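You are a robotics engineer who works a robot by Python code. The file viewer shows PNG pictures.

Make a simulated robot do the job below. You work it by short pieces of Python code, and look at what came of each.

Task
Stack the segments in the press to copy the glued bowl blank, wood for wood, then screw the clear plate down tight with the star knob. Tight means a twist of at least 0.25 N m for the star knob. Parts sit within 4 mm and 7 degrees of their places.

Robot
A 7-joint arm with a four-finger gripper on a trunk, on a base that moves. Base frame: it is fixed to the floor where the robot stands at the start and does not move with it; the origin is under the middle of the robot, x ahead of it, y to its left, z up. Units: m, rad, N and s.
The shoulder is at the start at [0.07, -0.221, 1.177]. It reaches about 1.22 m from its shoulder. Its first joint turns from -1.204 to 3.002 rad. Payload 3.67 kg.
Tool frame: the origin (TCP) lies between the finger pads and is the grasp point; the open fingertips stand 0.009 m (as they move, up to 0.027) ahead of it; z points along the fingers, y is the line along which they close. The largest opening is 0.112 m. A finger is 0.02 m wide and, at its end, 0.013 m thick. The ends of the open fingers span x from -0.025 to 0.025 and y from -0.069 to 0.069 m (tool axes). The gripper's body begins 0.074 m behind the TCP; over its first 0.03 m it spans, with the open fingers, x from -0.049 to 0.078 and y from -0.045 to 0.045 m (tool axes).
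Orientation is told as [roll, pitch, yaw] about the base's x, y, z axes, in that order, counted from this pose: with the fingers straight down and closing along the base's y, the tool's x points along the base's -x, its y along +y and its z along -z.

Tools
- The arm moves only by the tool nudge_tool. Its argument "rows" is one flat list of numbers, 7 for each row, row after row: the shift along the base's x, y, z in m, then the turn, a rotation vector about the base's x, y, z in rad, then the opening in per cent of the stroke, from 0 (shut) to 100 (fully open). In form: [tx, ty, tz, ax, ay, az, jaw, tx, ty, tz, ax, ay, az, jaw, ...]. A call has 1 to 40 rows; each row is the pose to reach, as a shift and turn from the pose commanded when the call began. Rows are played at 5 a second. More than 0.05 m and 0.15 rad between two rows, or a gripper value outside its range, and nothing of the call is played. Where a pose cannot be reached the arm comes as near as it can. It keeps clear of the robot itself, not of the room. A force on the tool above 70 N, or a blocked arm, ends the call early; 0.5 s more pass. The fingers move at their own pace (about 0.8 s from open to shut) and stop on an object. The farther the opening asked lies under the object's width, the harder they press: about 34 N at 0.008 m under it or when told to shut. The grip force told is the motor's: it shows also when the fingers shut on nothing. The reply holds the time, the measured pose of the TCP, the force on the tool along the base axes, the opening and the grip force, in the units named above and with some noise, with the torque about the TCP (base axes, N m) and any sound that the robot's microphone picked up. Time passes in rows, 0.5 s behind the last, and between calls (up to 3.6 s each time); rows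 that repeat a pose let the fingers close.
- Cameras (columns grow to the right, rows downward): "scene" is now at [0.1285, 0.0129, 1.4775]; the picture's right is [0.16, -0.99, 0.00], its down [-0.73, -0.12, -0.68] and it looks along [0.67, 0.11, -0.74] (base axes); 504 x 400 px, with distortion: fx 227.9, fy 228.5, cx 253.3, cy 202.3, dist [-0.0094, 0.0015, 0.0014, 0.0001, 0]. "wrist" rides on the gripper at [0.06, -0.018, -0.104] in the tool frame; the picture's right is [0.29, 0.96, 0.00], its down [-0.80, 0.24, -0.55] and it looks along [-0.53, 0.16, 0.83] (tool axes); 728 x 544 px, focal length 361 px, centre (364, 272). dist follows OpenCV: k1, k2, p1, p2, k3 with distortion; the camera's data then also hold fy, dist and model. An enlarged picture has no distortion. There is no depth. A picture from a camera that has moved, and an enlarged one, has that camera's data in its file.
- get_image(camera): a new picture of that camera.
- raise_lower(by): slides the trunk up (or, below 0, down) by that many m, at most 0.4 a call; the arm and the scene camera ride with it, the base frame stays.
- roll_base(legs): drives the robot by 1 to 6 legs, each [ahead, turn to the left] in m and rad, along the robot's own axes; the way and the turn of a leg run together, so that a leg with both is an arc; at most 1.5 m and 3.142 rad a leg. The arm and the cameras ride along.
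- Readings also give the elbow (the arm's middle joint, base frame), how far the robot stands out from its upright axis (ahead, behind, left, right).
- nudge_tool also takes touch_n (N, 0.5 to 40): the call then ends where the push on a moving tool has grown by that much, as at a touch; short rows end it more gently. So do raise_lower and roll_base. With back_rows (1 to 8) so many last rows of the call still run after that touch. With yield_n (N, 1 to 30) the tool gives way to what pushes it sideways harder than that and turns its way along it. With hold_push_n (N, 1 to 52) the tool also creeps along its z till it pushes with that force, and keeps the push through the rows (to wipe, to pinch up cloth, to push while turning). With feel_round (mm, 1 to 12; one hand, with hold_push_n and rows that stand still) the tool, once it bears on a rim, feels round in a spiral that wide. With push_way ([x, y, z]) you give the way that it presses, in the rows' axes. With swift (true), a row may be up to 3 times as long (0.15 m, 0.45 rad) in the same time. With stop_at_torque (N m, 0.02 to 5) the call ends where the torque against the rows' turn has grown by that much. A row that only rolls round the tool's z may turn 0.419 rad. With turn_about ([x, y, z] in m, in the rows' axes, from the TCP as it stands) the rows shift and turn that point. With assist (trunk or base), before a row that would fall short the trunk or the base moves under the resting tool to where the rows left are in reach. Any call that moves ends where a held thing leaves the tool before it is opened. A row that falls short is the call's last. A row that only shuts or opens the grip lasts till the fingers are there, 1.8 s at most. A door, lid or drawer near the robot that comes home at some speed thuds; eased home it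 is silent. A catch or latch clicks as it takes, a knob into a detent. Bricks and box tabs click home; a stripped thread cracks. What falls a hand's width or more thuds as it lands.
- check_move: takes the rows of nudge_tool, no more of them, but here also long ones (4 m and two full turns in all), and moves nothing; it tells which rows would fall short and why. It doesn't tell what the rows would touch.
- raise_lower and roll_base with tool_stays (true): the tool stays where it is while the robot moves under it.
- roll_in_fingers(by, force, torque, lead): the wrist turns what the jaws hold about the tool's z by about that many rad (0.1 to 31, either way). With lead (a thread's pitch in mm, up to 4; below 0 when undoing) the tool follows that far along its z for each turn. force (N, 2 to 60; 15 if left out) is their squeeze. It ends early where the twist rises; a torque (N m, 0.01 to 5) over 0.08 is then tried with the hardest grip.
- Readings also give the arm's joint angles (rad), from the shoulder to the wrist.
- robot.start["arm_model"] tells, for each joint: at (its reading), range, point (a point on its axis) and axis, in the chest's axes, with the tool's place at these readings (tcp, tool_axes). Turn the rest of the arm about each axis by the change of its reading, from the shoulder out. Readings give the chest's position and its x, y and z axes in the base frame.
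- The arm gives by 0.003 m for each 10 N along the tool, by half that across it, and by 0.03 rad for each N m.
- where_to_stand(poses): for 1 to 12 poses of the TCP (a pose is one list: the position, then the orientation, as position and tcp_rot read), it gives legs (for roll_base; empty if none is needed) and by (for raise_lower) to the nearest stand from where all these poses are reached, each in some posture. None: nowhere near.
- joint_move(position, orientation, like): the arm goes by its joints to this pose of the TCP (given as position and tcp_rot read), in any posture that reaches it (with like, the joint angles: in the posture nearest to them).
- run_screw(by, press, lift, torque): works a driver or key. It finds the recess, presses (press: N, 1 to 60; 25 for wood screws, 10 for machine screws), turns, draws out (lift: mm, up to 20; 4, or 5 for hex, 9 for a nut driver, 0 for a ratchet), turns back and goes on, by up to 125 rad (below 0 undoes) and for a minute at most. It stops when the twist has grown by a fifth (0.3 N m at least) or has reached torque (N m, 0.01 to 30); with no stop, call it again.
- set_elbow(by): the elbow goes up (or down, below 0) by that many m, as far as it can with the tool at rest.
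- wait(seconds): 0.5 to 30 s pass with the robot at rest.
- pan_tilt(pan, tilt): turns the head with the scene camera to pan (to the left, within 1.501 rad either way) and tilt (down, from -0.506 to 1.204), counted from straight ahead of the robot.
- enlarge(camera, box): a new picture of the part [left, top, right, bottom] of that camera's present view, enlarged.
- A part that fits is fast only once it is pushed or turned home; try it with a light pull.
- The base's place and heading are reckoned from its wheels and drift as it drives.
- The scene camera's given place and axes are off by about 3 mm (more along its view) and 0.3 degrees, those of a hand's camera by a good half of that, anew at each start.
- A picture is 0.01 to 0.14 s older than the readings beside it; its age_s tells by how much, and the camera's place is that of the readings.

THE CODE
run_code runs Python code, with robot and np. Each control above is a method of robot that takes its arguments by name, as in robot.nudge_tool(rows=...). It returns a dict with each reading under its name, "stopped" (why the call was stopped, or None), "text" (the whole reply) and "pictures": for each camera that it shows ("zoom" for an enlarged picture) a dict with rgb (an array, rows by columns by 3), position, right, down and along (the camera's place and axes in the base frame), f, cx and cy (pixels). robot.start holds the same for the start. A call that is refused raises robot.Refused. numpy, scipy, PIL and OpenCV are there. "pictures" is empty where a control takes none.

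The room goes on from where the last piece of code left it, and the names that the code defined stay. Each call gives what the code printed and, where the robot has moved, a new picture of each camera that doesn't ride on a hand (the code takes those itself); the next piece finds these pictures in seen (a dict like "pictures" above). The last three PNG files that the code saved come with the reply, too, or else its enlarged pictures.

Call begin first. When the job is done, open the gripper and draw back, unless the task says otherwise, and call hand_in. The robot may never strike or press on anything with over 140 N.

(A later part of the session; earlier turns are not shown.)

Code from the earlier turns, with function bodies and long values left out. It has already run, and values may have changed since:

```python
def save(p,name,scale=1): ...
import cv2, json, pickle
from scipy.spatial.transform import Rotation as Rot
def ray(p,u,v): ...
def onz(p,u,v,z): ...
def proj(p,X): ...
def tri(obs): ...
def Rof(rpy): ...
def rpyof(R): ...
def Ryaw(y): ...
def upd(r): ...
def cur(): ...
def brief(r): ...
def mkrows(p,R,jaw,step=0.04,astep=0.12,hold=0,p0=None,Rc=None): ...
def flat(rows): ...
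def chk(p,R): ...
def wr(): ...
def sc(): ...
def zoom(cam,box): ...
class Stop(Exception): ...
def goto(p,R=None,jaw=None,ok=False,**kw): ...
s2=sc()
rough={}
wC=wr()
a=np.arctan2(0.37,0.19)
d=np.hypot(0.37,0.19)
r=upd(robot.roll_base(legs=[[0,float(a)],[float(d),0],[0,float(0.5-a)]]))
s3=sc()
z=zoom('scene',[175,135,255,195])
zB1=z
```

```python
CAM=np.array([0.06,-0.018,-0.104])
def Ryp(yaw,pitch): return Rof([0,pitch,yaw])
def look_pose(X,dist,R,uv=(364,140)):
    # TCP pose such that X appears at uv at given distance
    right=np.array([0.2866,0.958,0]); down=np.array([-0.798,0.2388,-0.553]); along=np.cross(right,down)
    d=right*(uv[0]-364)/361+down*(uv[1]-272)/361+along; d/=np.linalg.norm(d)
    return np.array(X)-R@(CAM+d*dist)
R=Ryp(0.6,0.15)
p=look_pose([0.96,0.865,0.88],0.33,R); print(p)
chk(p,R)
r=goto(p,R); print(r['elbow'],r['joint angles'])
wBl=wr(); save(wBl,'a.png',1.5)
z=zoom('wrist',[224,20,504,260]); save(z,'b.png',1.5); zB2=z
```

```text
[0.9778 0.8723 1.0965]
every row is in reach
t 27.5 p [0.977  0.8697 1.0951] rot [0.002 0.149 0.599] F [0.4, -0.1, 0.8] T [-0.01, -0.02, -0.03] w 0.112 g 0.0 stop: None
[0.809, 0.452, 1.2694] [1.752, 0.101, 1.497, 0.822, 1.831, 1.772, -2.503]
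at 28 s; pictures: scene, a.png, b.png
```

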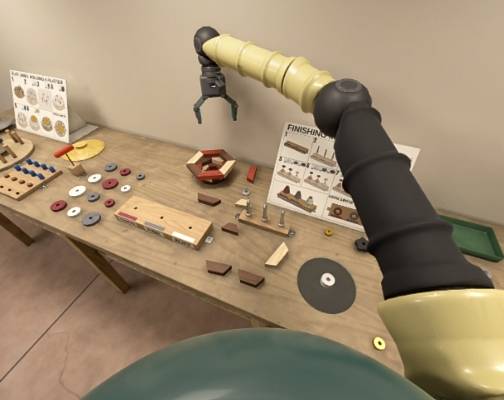

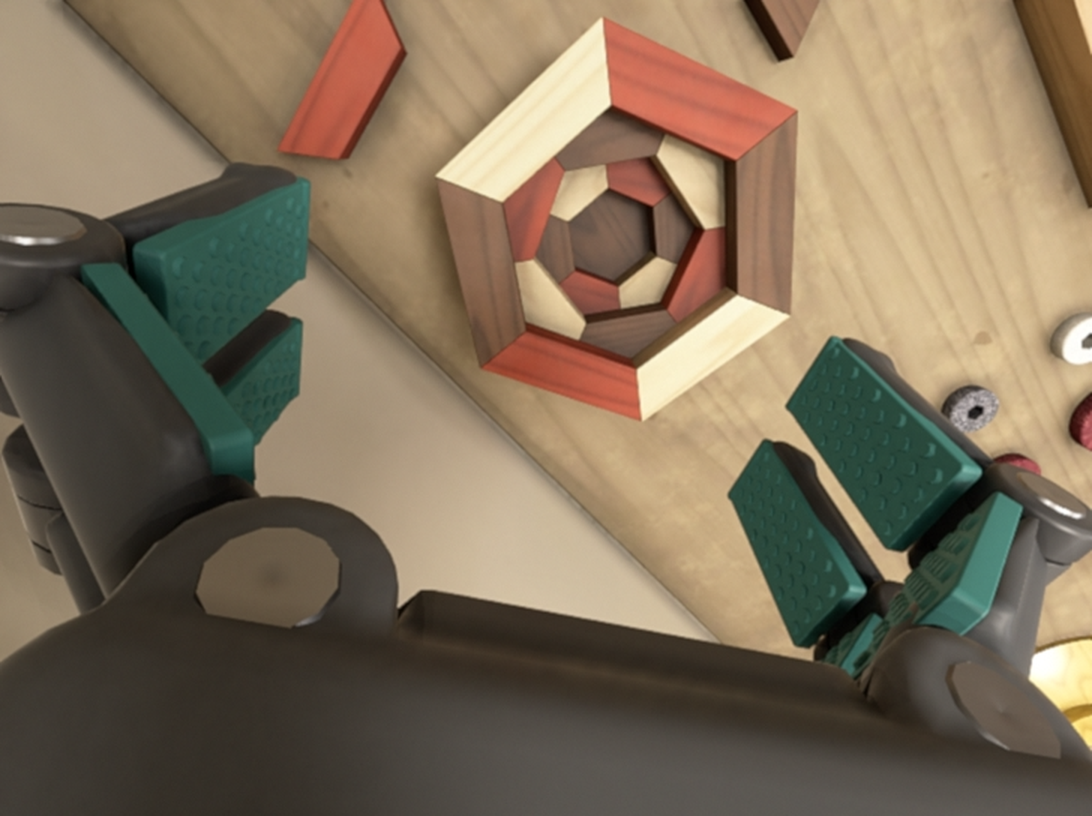

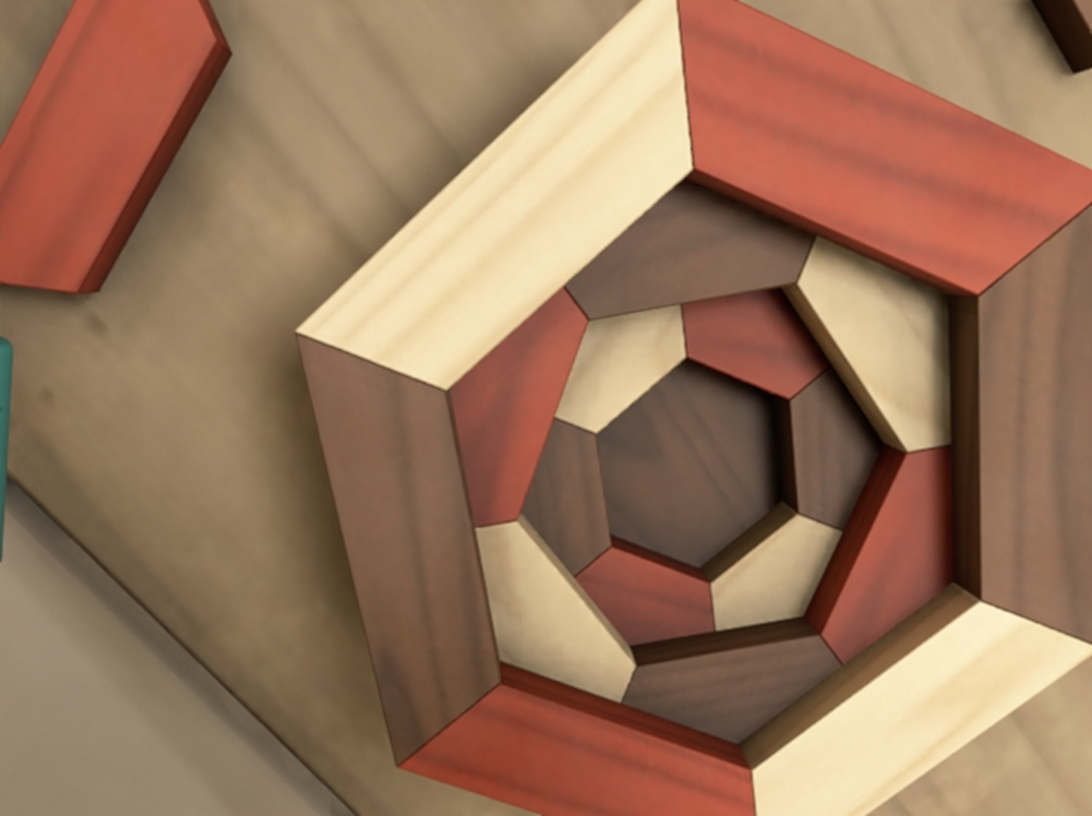

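```python
wc=[(604,17),(798,111),(791,314),(641,420),(480,368),(436,176)]
scn=[(615,517),(281,541),(135,379),(305,215),(599,197),(761,336)]
P=[]
for a,b in zip(wc,scn):
    X,e=tri([(wBl,a[0]/1.5,a[1]/1.5),(zB1,b[0]/2,b[1]/2)]); P.append(X); print(X,e)
P=np.array(P); c=P.mean(0); print(c,np.linalg.norm(P-c,axis=1),np.degrees(np.arctan2(*(P-c)[:,1::-1].T)))
R=Ryp(0.6,-0.25)
p=look_pose([c[0],c[1],0.88],0.33,R,uv=(370,170)); print(p)
r=goto(p,R); print(r['elbow'],r['joint angles'])
wBl2=wr(); save(wBl2,'a.png',1.5)
print({k:v for k,v in wBl2.items() if k!='rgb'}); print({k:v for k,v in zB2.items() if k!='rgb'},zB2['rgb'].shape)
```

```text
[0.8896 0.811  0.9228] [array([-2. , -0.9]), array([-2.3,  0.2])]
[0.8395 0.8978 0.9232] [array([-0.6, -0.3]), array([-0.8, -0.1])]
[0.8884 0.9835 0.9252] [array([0.5, 0.4]), array([0.7, 0.5])]
[0.9876 0.9821 0.9278] [array([0.6, 0.4]), array([0.8, 0.4])]
[1.0381 0.8968 0.927 ] [array([-1.2, -0.4]), array([-1.5,  0.1])]
[0.99   0.811  0.9239] [array([-2.3, -0.7]), array([-2.5,  0.7])]
[0.9389 0.897  0.925 ] [0.0992 0.0994 0.1001 0.0981 0.0993 0.1001] [-119.7683  179.5336  120.2901   60.2103   -0.1264  -59.2665]
[0.8769 0.8353 1.0749]
t 29.2 p [0.8777 0.8383 1.0792] rot [ 0.    -0.252  0.597] F [0.6, 0.8, -0.4] T [0.02, -0.02, 0.0] w 0.112 g 0.0 stop: None
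[0.8491, 0.327, 1.2895] [1.794, 0.353, 1.478, 1.539, 1.559, 1.447, -2.04]
{'position': array([0.82  , 0.7751, 1.1654]), 'right': array([-0.7697,  0.6344, -0.0713]), 'down': array([0.3897, 0.5553, 0.7347]), 'along': array([ 0.5057,  0.5377, -0.6747]), 'f': 361.0, 'cx': 364.0, 'cy': 272.0, 'age_s': 0.033}
{'position': array([0.9511, 0.8288, 1.2062]), 'right': array([-0.776 ,  0.6292,  0.0446]), 'down': array([0.5834, 0.6892, 0.4296]), 'along': array([ 0.2396,  0.3594, -0.9019]), 'f': 818.2, 'cx': 364.0, 'cy': 571.2, 'age_s': 0.028} (544, 728, 3)
at 29 s; pictures: scene, a.png
```

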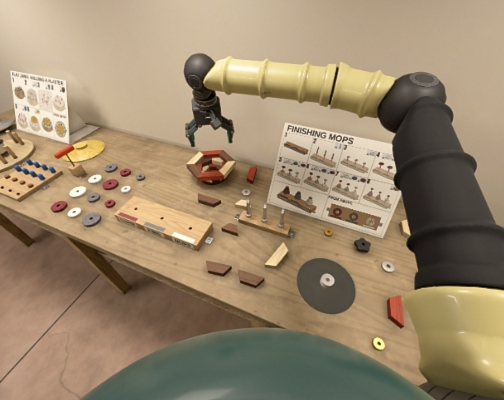

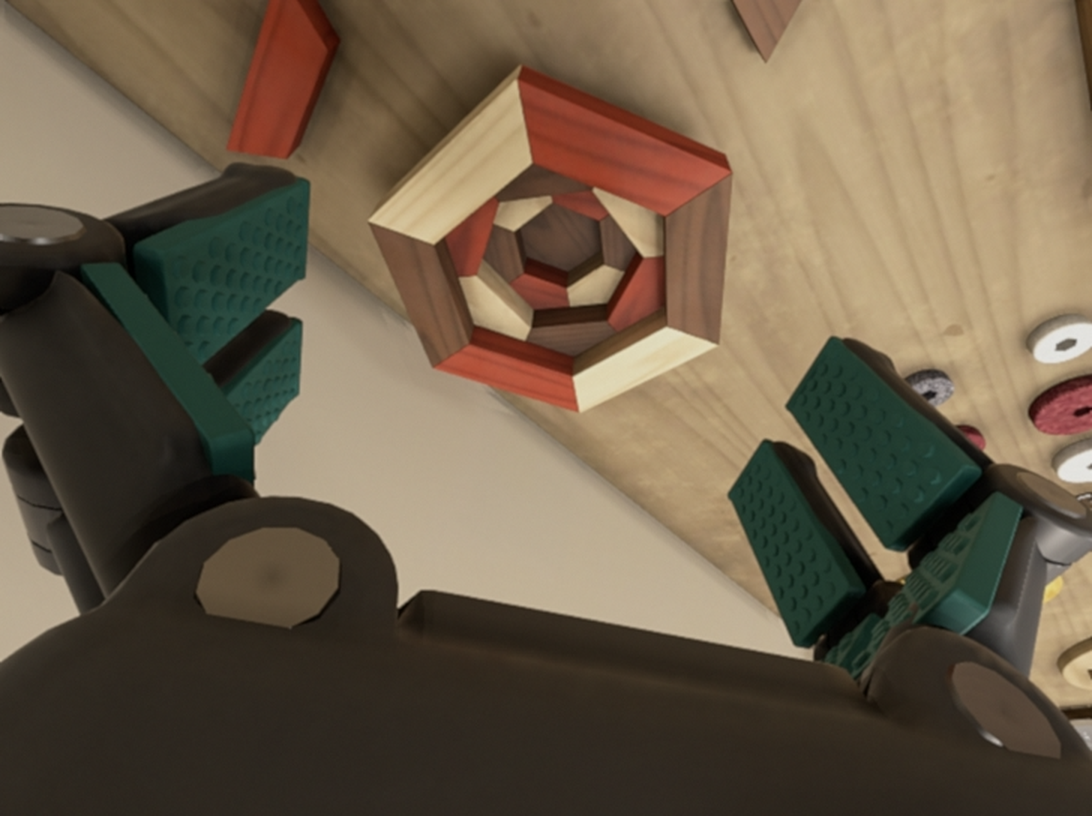

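```python
def T2(a,b,pa=wBl,sa=1.5,pb=wBl2,sb=1.5):
    return tri([(pa,(a[0]+.5)/sa-.5,(a[1]+.5)/sa-.5),(pb,(b[0]+.5)/sb-.5,(b[1]+.5)/sb-.5)])
def ringfit(A,B,**k):
    P=[]
    for a,b in zip(A,B):
        X,e=T2(a,b,**k); P.append(X); print('  ',X,e)
    P=np.array(P); c=P.mean(0); print(c,np.linalg.norm((P-c)[:,:2],axis=1),np.degrees(np.arctan2(*(P-c)[:,1::-1].T)))
ringfit(wc,[(518,77),(732,172),(719,345),(580,412),(435,366),(368,221)])
ringfit([(693,169),(979,295),(981,602),(752,769),(501,684),(446,391)],[(534,163),(668,215),(667,326),(572,376),(471,342),(435,245)],pa=zB2)
def ringz(A,z,p=zB2,s=1.5):
    P=np.array([onz(p,(a[0]+.5)/s-.5,(a[1]+.5)/s-.5,z) for a in A]); c=P.mean(0); print(z,c,np.linalg.norm((P-c)[:,:2],axis=1),np.degrees(np.arctan2(*(P-c)[:,1::-1].T)))
ringfit([(796,284),(906,452),(820,635),(636,665),(520,519),(589,319)],[(594,188),(643,258),(609,318),(533,327),(481,262),(498,203)],pa=zB2)
ringfit([(686,358),(790,400),(796,512),(709,582),(611,547),(597,433)],[(553,200),(600,221),(604,265),(567,286),(525,273),(519,231)],pa=zB2)
```

```text
[0.8879 0.8116 0.9178] [array([-0.2, -0.1]), array([0.2, 0.1])]
   [0.8374 0.8993 0.9185] [array([0. , 0.1]), array([-0.1, -0. ])]
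   [0.8873 0.9858 0.9204] [array([0.5, 0.2]), array([-0.5, -0.3])]
   [0.9887 0.9869 0.9187] [array([0.7, 0.4]), array([-0.6, -0.4])]
   [1.0409 0.9011 0.9155] [array([0.9, 0.4]), array([-0.8, -0.4])]
   [0.9896 0.8121 0.9195] [array([0.2, 0.1]), array([-0.2, -0.1])]
[0.9386 0.8995 0.9184] [0.1014 0.1013 0.1004 0.1008 0.1023 0.1012] [-119.993  -179.9022  120.7455   60.2292    0.9078  -59.7287]
   [0.9053 0.8414 0.9184] [array([1.3, 0.8]), array([-0.6, -0.4])]
   [0.8705 0.9001 0.9175] [array([1.3, 0.7]), array([-0.6, -0.4])]
   [0.9048 0.9586 0.9179] [array([0.1, 0.1]), array([-0., -0.])]
   [0.9721 0.9576 0.9191] [array([-0.2, -0. ]), array([0.1, 0. ])]
   [1.007  0.9011 0.9157] [array([0.7, 0.4]), array([-0.3, -0.2])]
   [0.9728 0.8417 0.9192] [array([1.3, 0.8]), array([-0.6, -0.3])]
[0.9388 0.9001 0.918 ] [0.0675 0.0682 0.0677 0.0665 0.0683 0.0676] [-119.7116 -179.9787  120.1129   59.9066    0.8395  -59.7753]
   [0.8969 0.876  0.896 ] [array([0.6, 0.4]), array([-0.3, -0.2])]
   [0.8975 0.9229 0.9001] [array([0.3, 0.2]), array([-0.1, -0.1])]
   [0.9385 0.9497 0.8941] [array([0.3, 0.2]), array([-0.1, -0.1])]
   [0.9801 0.9249 0.8967] [array([1.8, 0.9]), array([-0.7, -0.4])]
   [0.9817 0.8779 0.8816] [array([-1.4, -0.7]), array([0.6, 0.3])]
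   [0.9391 0.8508 0.901 ] [array([-0.5, -0.2]), array([0.2, 0.1])]
[0.9389 0.9004 0.8949] [0.0486 0.0472 0.0493 0.0479 0.0483 0.0495] [-149.9302  151.4918   90.5555   30.7751  -27.7559  -89.869 ]
   [0.9246 0.8753 0.8761] [array([0.1, 0.1]), array([-0.1, -0. ])]
   [0.9101 0.8997 0.8795] [array([0.6, 0.4]), array([-0.3, -0.2])]
   [0.9244 0.9237 0.8803] [array([1.1, 0.6]), array([-0.5, -0.3])]
   [0.9531 0.9247 0.8764] [array([0.1, 0.1]), array([-0., -0.])]
   [0.9676 0.9004 0.8778] [array([1. , 0.6]), array([-0.5, -0.3])]
   [0.9524 0.8763 0.877 ] [array([3.2, 1.7]), array([-1.4, -0.8])]
[0.9387 0.9    0.8779] [0.0284 0.0286 0.0276 0.0286 0.0289 0.0274] [-119.7288 -179.3589  121.1212   59.7778    0.7856  -60.0004]
at 29 s; pictures: none, as the robot has not moved
```

```python
def snap(t=0.5):
    r=upd(robot.wait(seconds=t)); p=wr(); p['tcp']=np.array(r['position']); p['R']=Rof(r['tcp_rot']); p['w']=r['gripper_width']; return p
V={}
R=Ryp(0.3,0.1); p=look_pose([0.92,0.72,0.86],0.40,R,uv=(370,160)); print(p)
r=goto(p,R); V['L1']=snap(); save(V['L1'],'a.png',1.5)
R=Ryp(0.0,0.1); p=look_pose([0.68,0.58,0.86],0.40,R,uv=(370,140)); print(p)
r=goto(p,R); V['L2']=snap(); save(V['L2'],'b.png',1.5)
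R=Ryp(-0.6,0.1); p=look_pose([0.74,0.26,0.86],0.40,R,uv=(370,140)); print(p)
r=goto(p,R); V['L3']=snap(); save(V['L3'],'c.png',1.5); print(r['text'])
```

```text
[0.909  0.6953 1.143 ]
t 30.5 p [0.909  0.6955 1.1418] rot [-0.001  0.099  0.301] F [1.5, -0.9, -0.2] T [-0.01, 0.02, 0.0] w 0.112 g 0.1 stop: None
[0.681  0.5653 1.1462]
t 32.8 p [0.6819 0.5641 1.1447] rot [0.004 0.091 0.003] F [0.1, -0.1, -0.3] T [-0.01, -0.02, -0.02] w 0.112 g 0.1 stop: None
[0.7325 0.2473 1.1462]
t 35.6 p [0.7294 0.246  1.1457] rot [ 0.001  0.101 -0.602] F [-0.1, 1.1, 0.5] T [-0.04, -0.02, 0.01] w 0.112 g 0.0 stop: None
t: 35.6
position: [0.7294, 0.246, 1.1457]
tcp_rot: [0.001, 0.101, -0.602]
force: [-0.1, 1.1, 0.5]
ft_torque: [-0.04, -0.02, 0.01]
gripper_width: 0.112
grip_force: 0.0
joint angles: [2.124, 1.518, 1.51, 2.386, 2.053, 1.833, -1.084]
elbow: [0.6515, -0.207, 1.2068]
joints allow a turn about the tool's z of: [4.014, -1.92]
trunk travel left (down, up): [-0.626, 0.214]
robot x, y, heading: [0.1854, 0.3777, 0.504]
stands out: [0.496, 0.28, 0.3, 0.822]
chest position: [0.1836, 0.3761, 1.1758]
chest axes: [[0.8751, 0.484, -0.0005], [-0.484, 0.8751, -0.0001], [0.0004, 0.0003, 1.0]]
head pan, tilt: [-0.098, 0.801]
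stops so far: 2
at 36 s; pictures: scene, a.png, b.png, c.png
```

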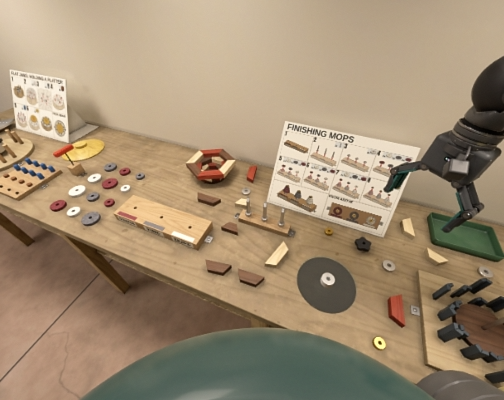

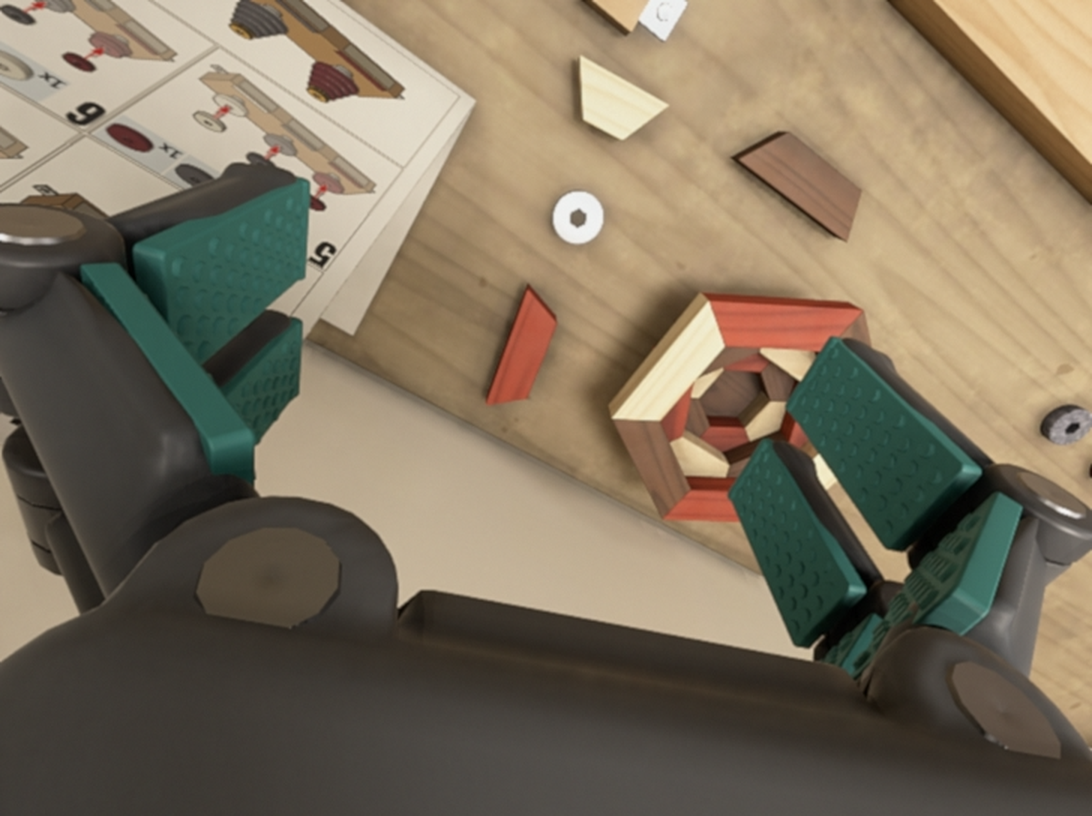

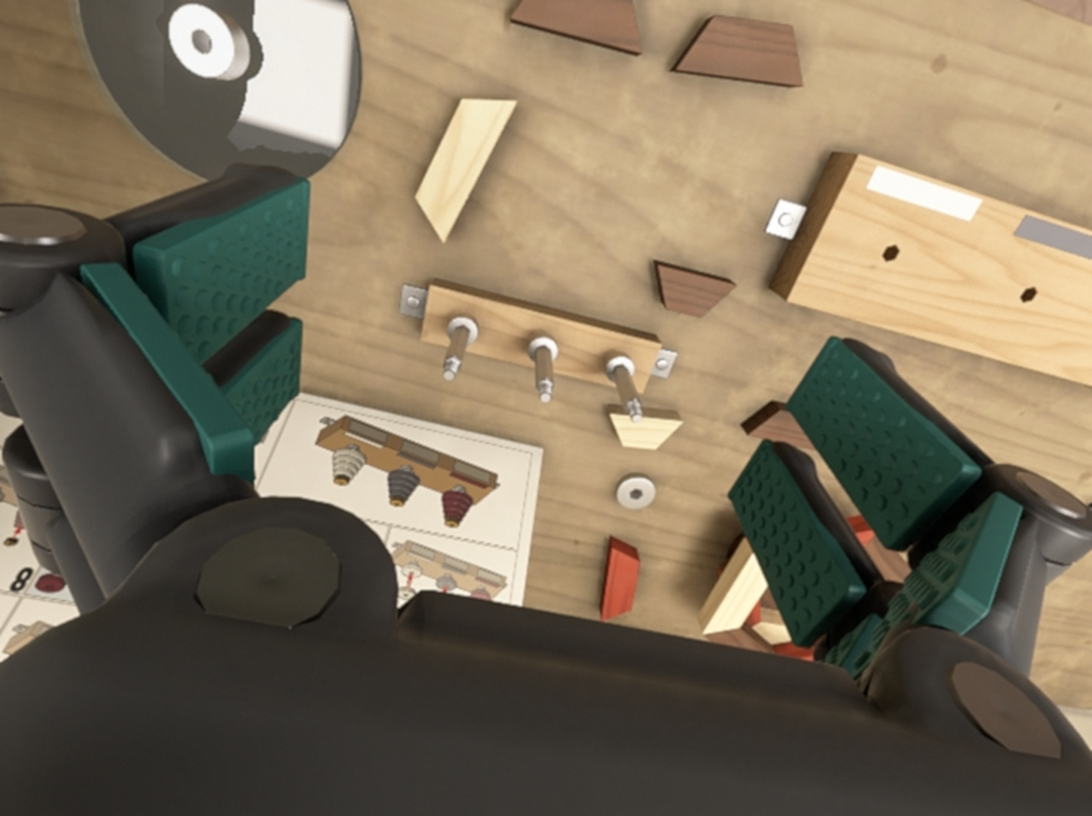

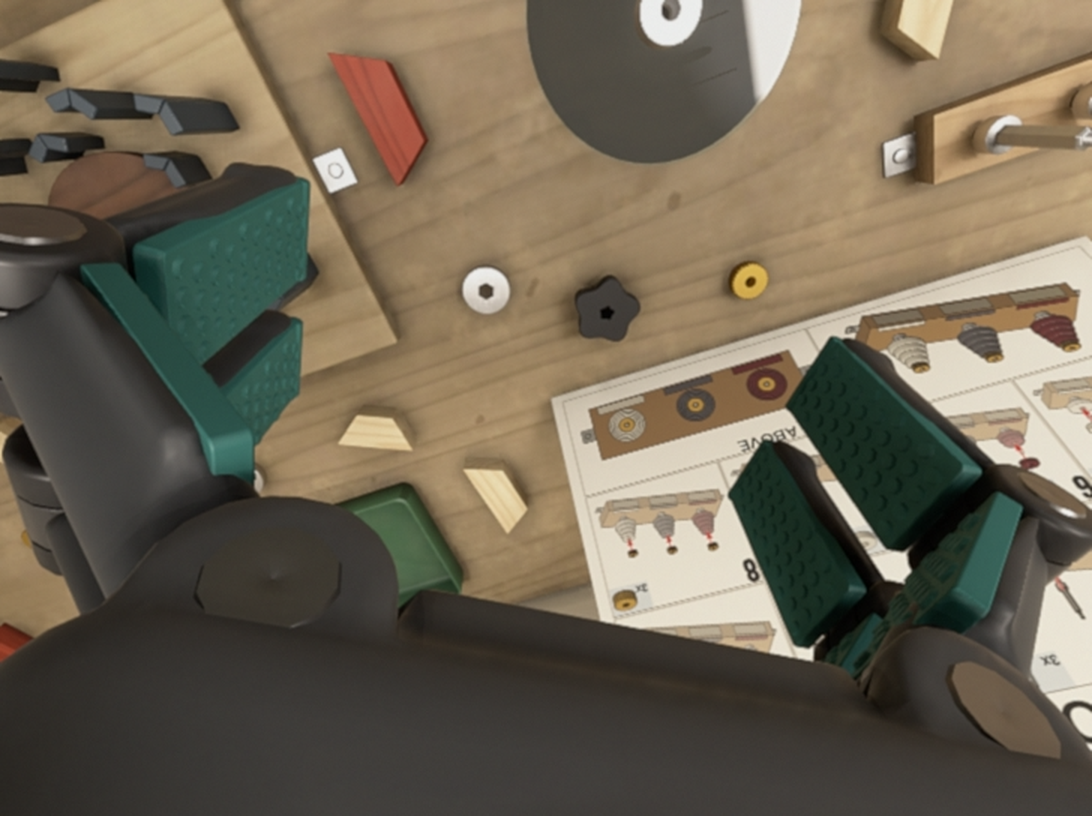

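```python
r=upd(robot.roll_base(legs=[[-0.025,0],[0,-0.3]])); print(r['text'])
upd(robot.pan_tilt(pan=-0.7,tilt=0.9))
R=Ryp(-0.8,0.15); p=look_pose([0.69,-0.04,0.87],0.33,R,uv=(370,140)); print(p); chk(p,R)
r=goto(p,R); V['P1']=snap(); save(V['P1'],'a.png',1.5); print(r['text'])
```

```text
t: 38.0
position: [0.6421, 0.0751, 1.1457]
tcp_rot: [0.0, 0.1, -0.91]
force: [0.3, -0.3, -0.3]
ft_torque: [0.0, 0.02, -0.01]
gripper_width: 0.112
grip_force: 0.1
joint angles: [2.124, 1.517, 1.508, 2.384, 2.051, 1.833, -1.084]
elbow: [0.4298, -0.3369, 1.2088]
trunk travel left (down, up): [-0.624, 0.216]
robot x, y, heading: [0.1626, 0.3648, 0.194]
stands out: [0.497, 0.28, 0.3, 0.822]
chest position: [0.1625, 0.3635, 1.177]
chest axes: [[0.9809, 0.1946, -0.0006], [-0.1946, 0.9809, 0.0004], [0.0007, -0.0002, 1.0]]
head pan, tilt: [-0.098, 0.801]
stops so far: 2
[ 0.6977 -0.0608  1.0863]
every row is in reach
t 41.4 p [ 0.6975 -0.061   1.0851] rot [ 0.006  0.149 -0.805] F [0.5, -0.1, 0.2] T [0.06, -0.02, 0.01] w 0.112 g 0.1 stop: None
t: 41.4
position: [0.6975, -0.061, 1.0851]
tcp_rot: [0.006, 0.149, -0.805]
force: [0.5, -0.1, 0.2]
ft_torque: [0.06, -0.02, 0.01]
gripper_width: 0.112
grip_force: 0.1
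joint angles: [2.077, 1.7, 1.4, 2.187, 1.871, 1.88, -1.578]
elbow: [0.353, -0.3552, 1.1582]
joints allow a turn about the tool's z of: [4.538, -1.396]
trunk travel left (down, up): [-0.624, 0.216]
robot x, y, heading: [0.1626, 0.3648, 0.195]
stands out: [0.524, 0.28, 0.3, 0.823]
chest position: [0.1623, 0.3627, 1.1763]
chest axes: [[0.9807, 0.1957, 0.0], [-0.1957, 0.9807, 0.0012], [0.0003, -0.0012, 1.0]]
head pan, tilt: [-0.7, 0.901]
stops so far: 2
at 42 s; pictures: scene, a.png
```

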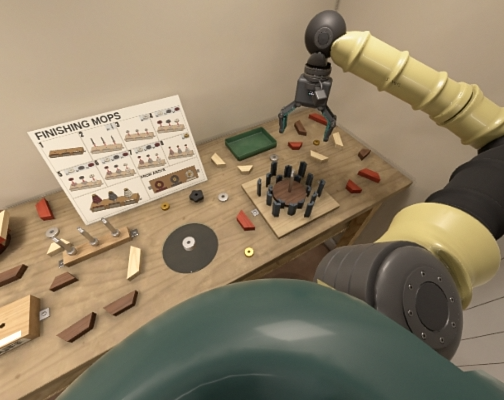

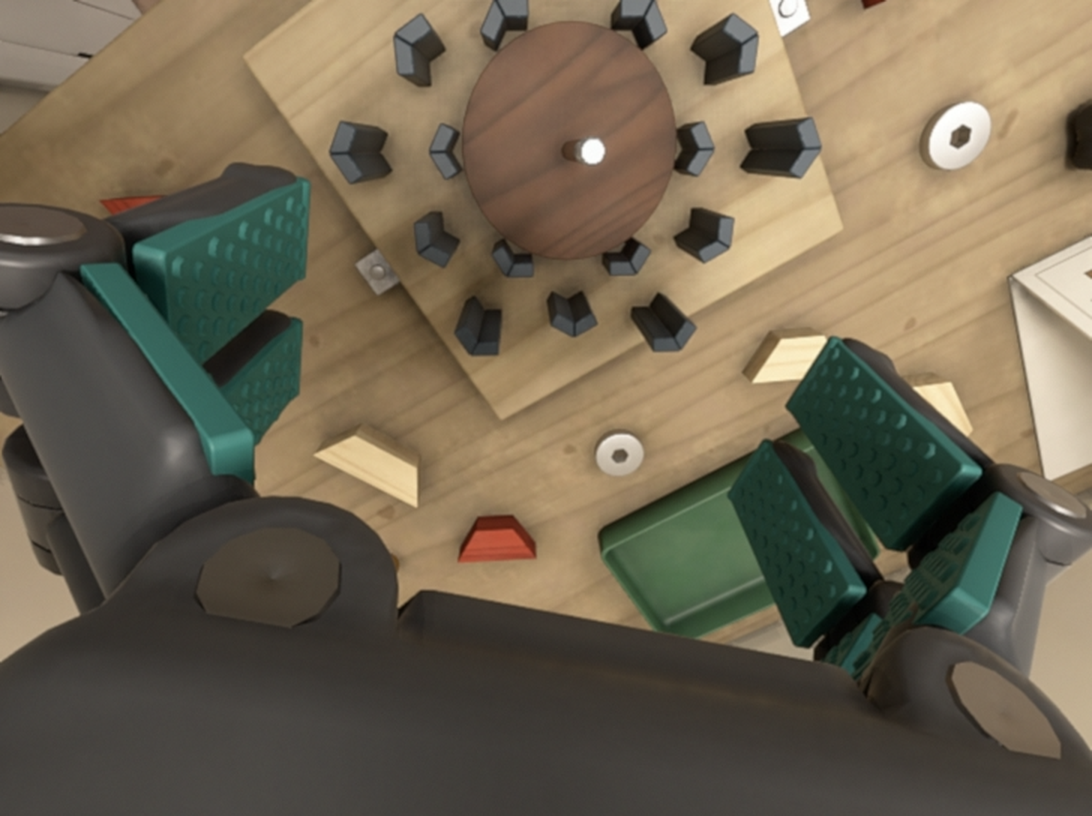

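```python
C0=onz(V['P1'],570/1.5,143/1.5,0.873); print(C0)
for i,(yaw,pit,d) in enumerate([(-0.8,-0.05,0.31),(-1.9,0.0,0.33),(-3.0,0.0,0.31),(-4.1,0.0,0.33),(-5.0,0.0,0.31)]):
    R=Ryp(yaw,pit); p=look_pose(C0,d,R,uv=(372,150))
    r=goto(p,R); V['P%d'%(i+2)]=snap(); print(r['joint angles'],r['elbow'])
def mosaic(ps,name,cols=2,scale=1):
    ims=[np.asarray(p['rgb'] if isinstance(p,dict) else p).astype(np.uint8) for p in ps]
    while len(ims)%cols: ims.append(ims[0]*0)
    M=np.vstack([np.hstack(ims[i:i+cols]) for i in range(0,len(ims),cols)])
    save({'rgb':M},name,scale)
mosaic([V['P%d'%i]['rgb'][:380,130:600] for i in range(1,7)],'a.png',3)
save(V['P2'],'b.png',1.5)
```

```text
[ 0.6644 -0.0158  0.873 ]
t 43.6 p [ 0.6401 -0.0066  1.0685] rot [-0.006 -0.043 -0.799] F [0.5, -0.7, 0.1] T [0.03, 0.03, 0.01] w 0.112 g 0.1 stop: None
[2.089, 1.719, 1.405, 2.45, 1.752, 1.861, -1.388] [0.3429, -0.3573, 1.1503]
t 46.6 p [0.6578 0.0069 1.0875] rot [ 0.    -0.003 -1.9  ] F [-0.4, 0.4, 0.7] T [0.02, -0.01, 0.01] w 0.112 g 0.1 stop: None
[2.112, 1.653, 1.405, 2.395, 1.822, 1.859, -0.264] [0.3746, -0.3511, 1.1681]
t 49.5 p [ 0.6769 -0.0016  1.0684] rot [-0.003 -0.003 -2.999] F [0.0, 1.0, -0.4] T [0.0, -0.01, 0.02] w 0.112 g 0.0 stop: None
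[2.096, 1.655, 1.358, 2.36, 1.768, 1.82, 0.791] [0.3704, -0.3501, 1.1639]
t 52.4 p [ 0.6856 -0.0248  1.088 ] rot [-0.001  0.007  2.179] F [-0.7, 0.3, 0.3] T [0.01, -0.02, 0.0] w 0.112 g 0.1 stop: None
[2.126, 1.672, 1.367, 2.316, 1.766, 1.861, 1.836] [0.3657, -0.353, 1.1623]
t 55.3 p [ 0.6737 -0.0329  1.0692] rot [ 0.004 -0.003  1.283] F [0.2, 0.2, 0.2] T [0.01, 0.01, -0.02] w 0.112 g 0.0 stop: None
[2.117, 1.723, 1.347, 2.346, 1.744, 1.852, 2.714] [0.3435, -0.356, 1.1515]
at 56 s; pictures: scene, a.png, b.png
```

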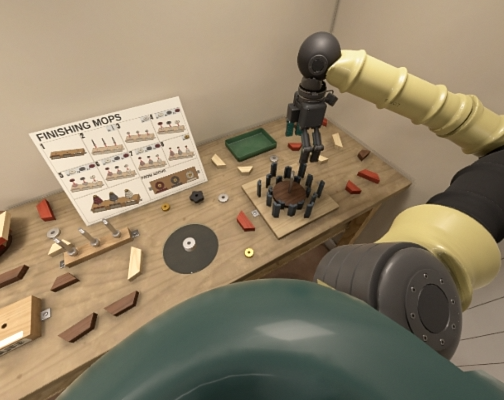

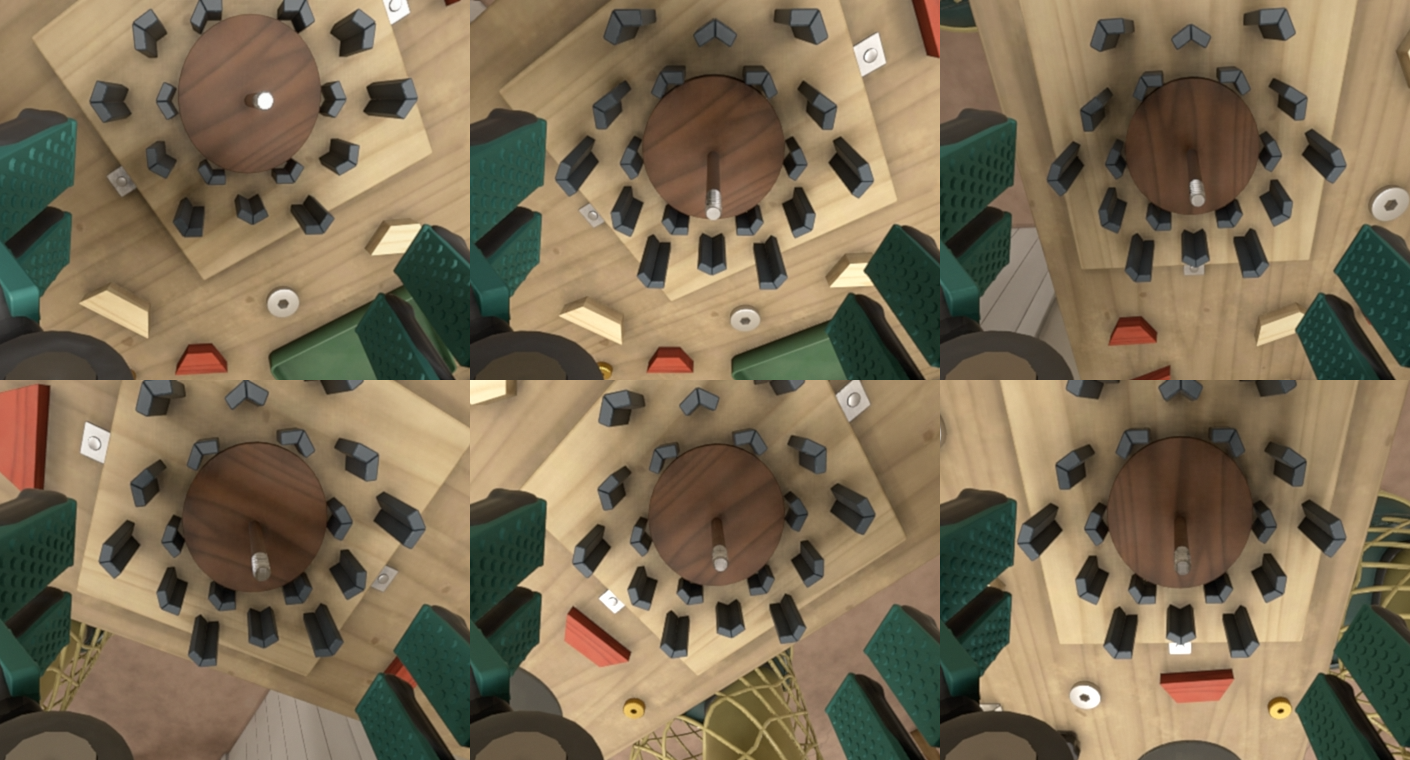

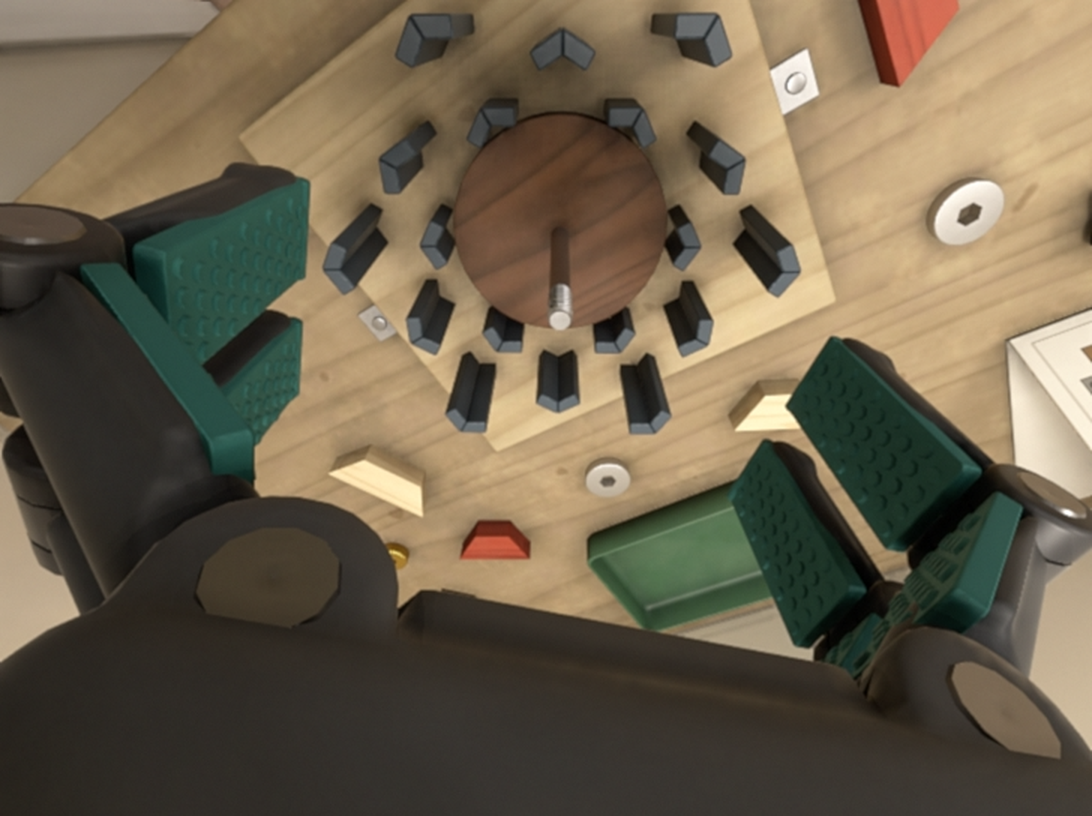

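```python
z=zoom('wrist',[200,0,550,290]); save(z,'a.png',1.8); zP6=z
z=zoom('scene',[245,150,345,240]); save(z,'b.png',2.2); zPs=z
```

```text
at 56 s; pictures: a.png, b.png
```

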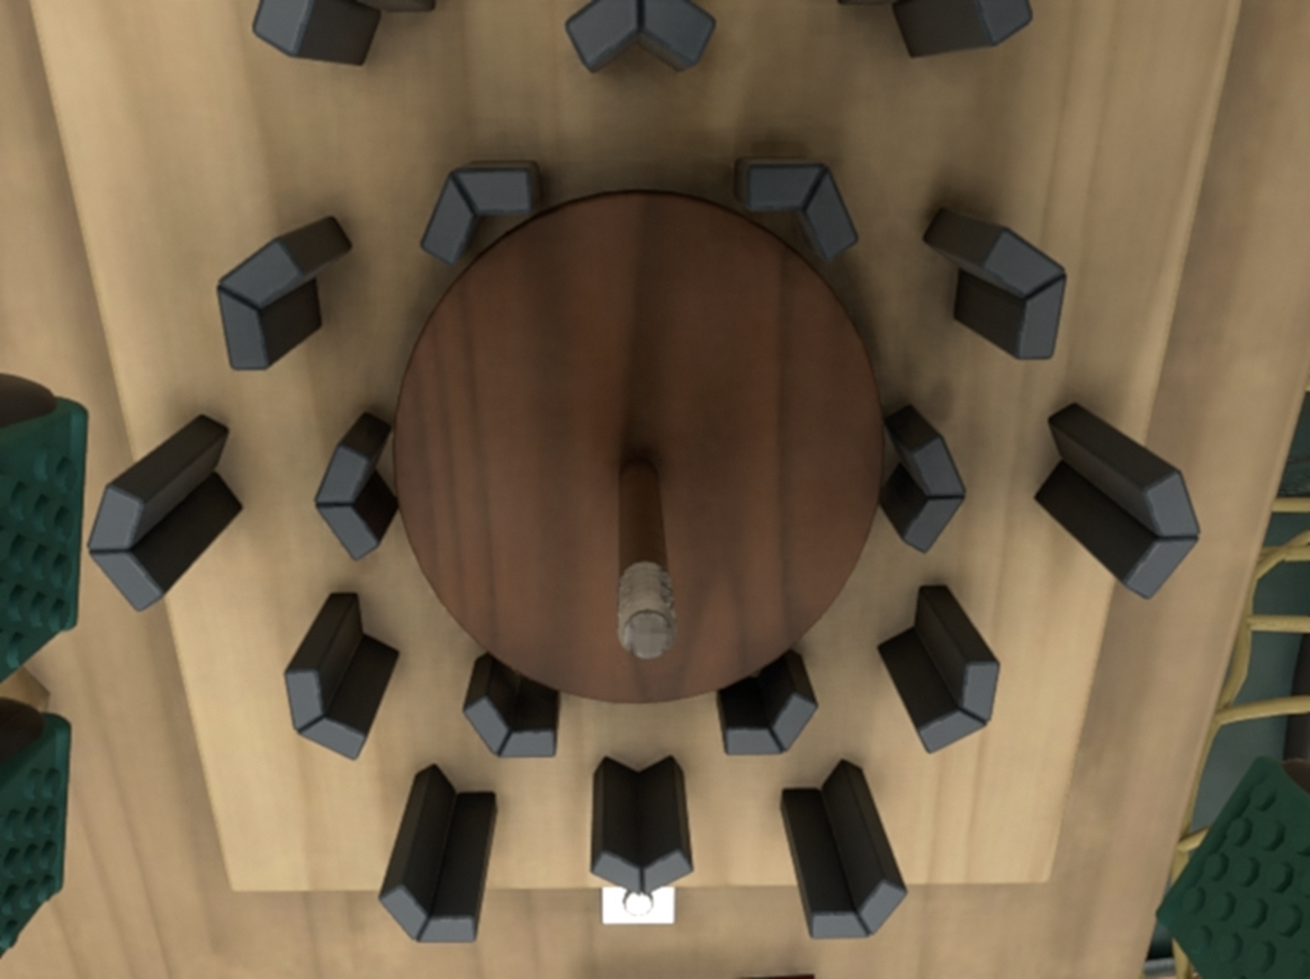

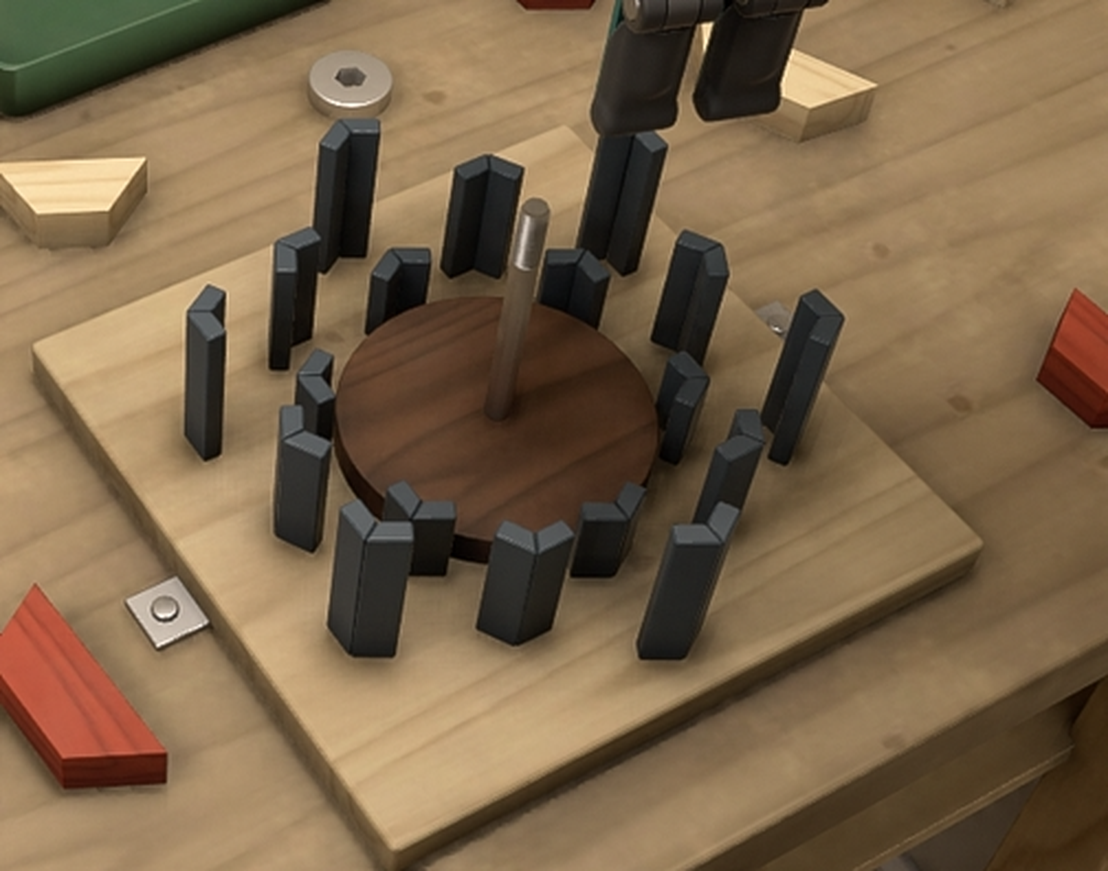

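```python
from scipy.optimize import least_squares
from scipy.ndimage import map_coordinates, gaussian_filter
HE=np.zeros(6)
def corr(p,he=None):
    he=HE if he is None else he
    Rc=np.array([p['right'],p['down'],p['along']]).T
    u,_,vt=np.linalg.svd(Rc); Rc=u@vt
    q={k:p[k] for k in p}
    q['position']=np.array(p['position'])+Rc@he[:3]
    R2=Rc@Rot.from_rotvec(he[3:]).as_matrix()
    q['right'],q['down'],q['along']=R2.T
    return q
def prep(p,sig=0.8):
    if 'sm' not in p: p['sm']=gaussian_filter(np.asarray(p['rgb']).astype(float),(sig,sig,0))
    return p['sm']
def edge_search(p,uv,n,rng,minmag=4,step=0.25):
    im=prep(p); ts=np.arange(-rng-1,rng+1+1e-6,step)
    pts=uv[:,None,:]+ts[None,:,None]*n[:,None,:]
    tn=np.stack([-n[:,1],n[:,0]],1)
    prof=0
    for o in (-1,0,1):
        q=pts+o*tn[:,None,:]
        prof=prof+np.stack([map_coordinates(im[:,:,c],[q[...,1],q[...,0]],order=1,mode='nearest') for c in range(3)],-1)/3
    k=int(round(0.75/step))
    g=np.linalg.norm(prof[:,2*k:]-prof[:,:-2*k],axis=-1); tt=ts[k:-k]
    w=np.exp(-0.5*(tt/(rng*1.2))**2)
    i=np.clip((g*w).argmax(1),1,len(tt)-2); ar=np.arange(len(i))
    for _ in range(3):
        i=np.clip(i+(g[ar,i+1]>g[ar,i]).astype(int)-(g[ar,i-1]>g[ar,i]).astype(int),1,len(tt)-2)
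    a,b,c=g[ar,i-1],g[ar,i],g[ar,i+1]; den=a-2*b+c
    off=np.where(den<-1e-6,0.5*(a-c)/np.minimum(den,-1e-6),0)
    H,W=im.shape[:2]
    ok=(b>minmag)&(i>1)&(i<len(tt)-2)&(uv[:,0]>3)&(uv[:,0]<W-4)&(uv[:,1]>3)&(uv[:,1]<H-4)
    return tt[i]+np.clip(off,-1,1)*step,ok,b
def seg_pts(A,B,n,m=0.15):
    s=np.linspace(m,1-m,n)[:,None]; A=np.array(A);B=np.array(B); d=(B-A)/np.linalg.norm(B-A)
    return A+s*(B-A),np.tile(d,(n,1))
def e2(a): return np.array([np.cos(a),np.sin(a),0])
def press_model(x):
    cx,cy,ph,rd,zd,hb,zb,a1,a2,a3,z1,z2,z3,t,l=x
    c=np.array([cx,cy,0]); P=[];T=[]; ez=np.array([0,0,1.])
    for a in np.linspace(0,2*np.pi,60,endpoint=False):
        P.append([c+rd*e2(a)+zd*ez]);T.append([e2(a+np.pi/2)])
    for k in range(4):
        A=c+hb*2**.5*e2(ph+np.pi/4+k*np.pi/2)+zb*ez; B=c+hb*2**.5*e2(ph+np.pi/4+(k+1)*np.pi/2)+zb*ez
        p_,t_=seg_pts(A,B,20,0.03);P.append(p_);T.append(t_)
    for a,z,o in((a1,z1,0),(a2,z2,np.pi/6),(a3,z3,0)):
        for k in range(6):
            al=ph+o+k*np.pi/3
            ci=c+a/np.cos(np.pi/6)*e2(al)+z*ez; co=c+(a+t)/np.cos(np.pi/6)*e2(al)+z*ez
            for s in(1,-1):
                nn=e2(al+s*np.pi/6); d=e2(al+s*(np.pi/6+np.pi/2))
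                wi=ci+l*d; wo=wi+t*nn
                for A,B,n in((ci,wi,3),(wi,wo,2),(wo,co,3)):
                    p_,t_=seg_pts(A,B,n,0.3);P.append(p_);T.append(t_)
    return np.vstack(P),np.vstack(T)
def overlay(p,P,scale=2,col=(0,255,0),im=None,box=None):
    if im is None: im=cv2.resize(np.asarray(p['rgb']).astype(np.uint8),None,fx=scale,fy=scale,interpolation=cv2.INTER_CUBIC)
    for u,v in proj(p,P):
        if abs(u)<5000 and abs(v)<5000: cv2.circle(im,(int(round((u+.5)*scale-.5)),int(round((v+.5)*scale-.5))),1,col,-1)
    return im
xP=np.array([0.664,-0.016,0,0.06,0.87,0.125,0.858,0.056,0.073,0.089,0.886,0.906,0.926,0.008,0.012])
for nm,a,b in [('rod top',(647,633),(536,211)),('rod base',(638,478),(498,412)),('r3 +x',(130,547),(347,138)),('r2 +y',(640,870),(296,432)),('board',(233,890),(33,346))]:
    print(nm,tri([(zP6,a[0]/1.8,a[1]/1.8),(zPs,b[0]/2.2,b[1]/2.2)]))
P,T=press_model(xP)
mosaic([overlay(V[k],P)[:700,300:1150] for k in('P1','P2','P4','P6')],'a.png',2)
```

```text
rod top (array([ 0.6674, -0.0226,  0.9771]), [array([-4.4,  3.6]), array([2.2, 1. ])])
rod base (array([ 0.6674, -0.0229,  0.878 ]), [array([-3.5,  3. ]), array([2.3, 0.9])])
r3 +x (array([ 0.7713, -0.0205,  0.9256]), [array([-5.9,  3.9]), array([2.5, 2. ])])
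r2 +y (array([0.6672, 0.0628, 0.9144]), [array([-5.5,  4.2]), array([3.6, 2.2])])
board (array([0.7883, 0.1025, 0.8613]), [array([-4.4,  3. ]), array([2.5, 2.4])])
at 56 s; pictures: a.png
```

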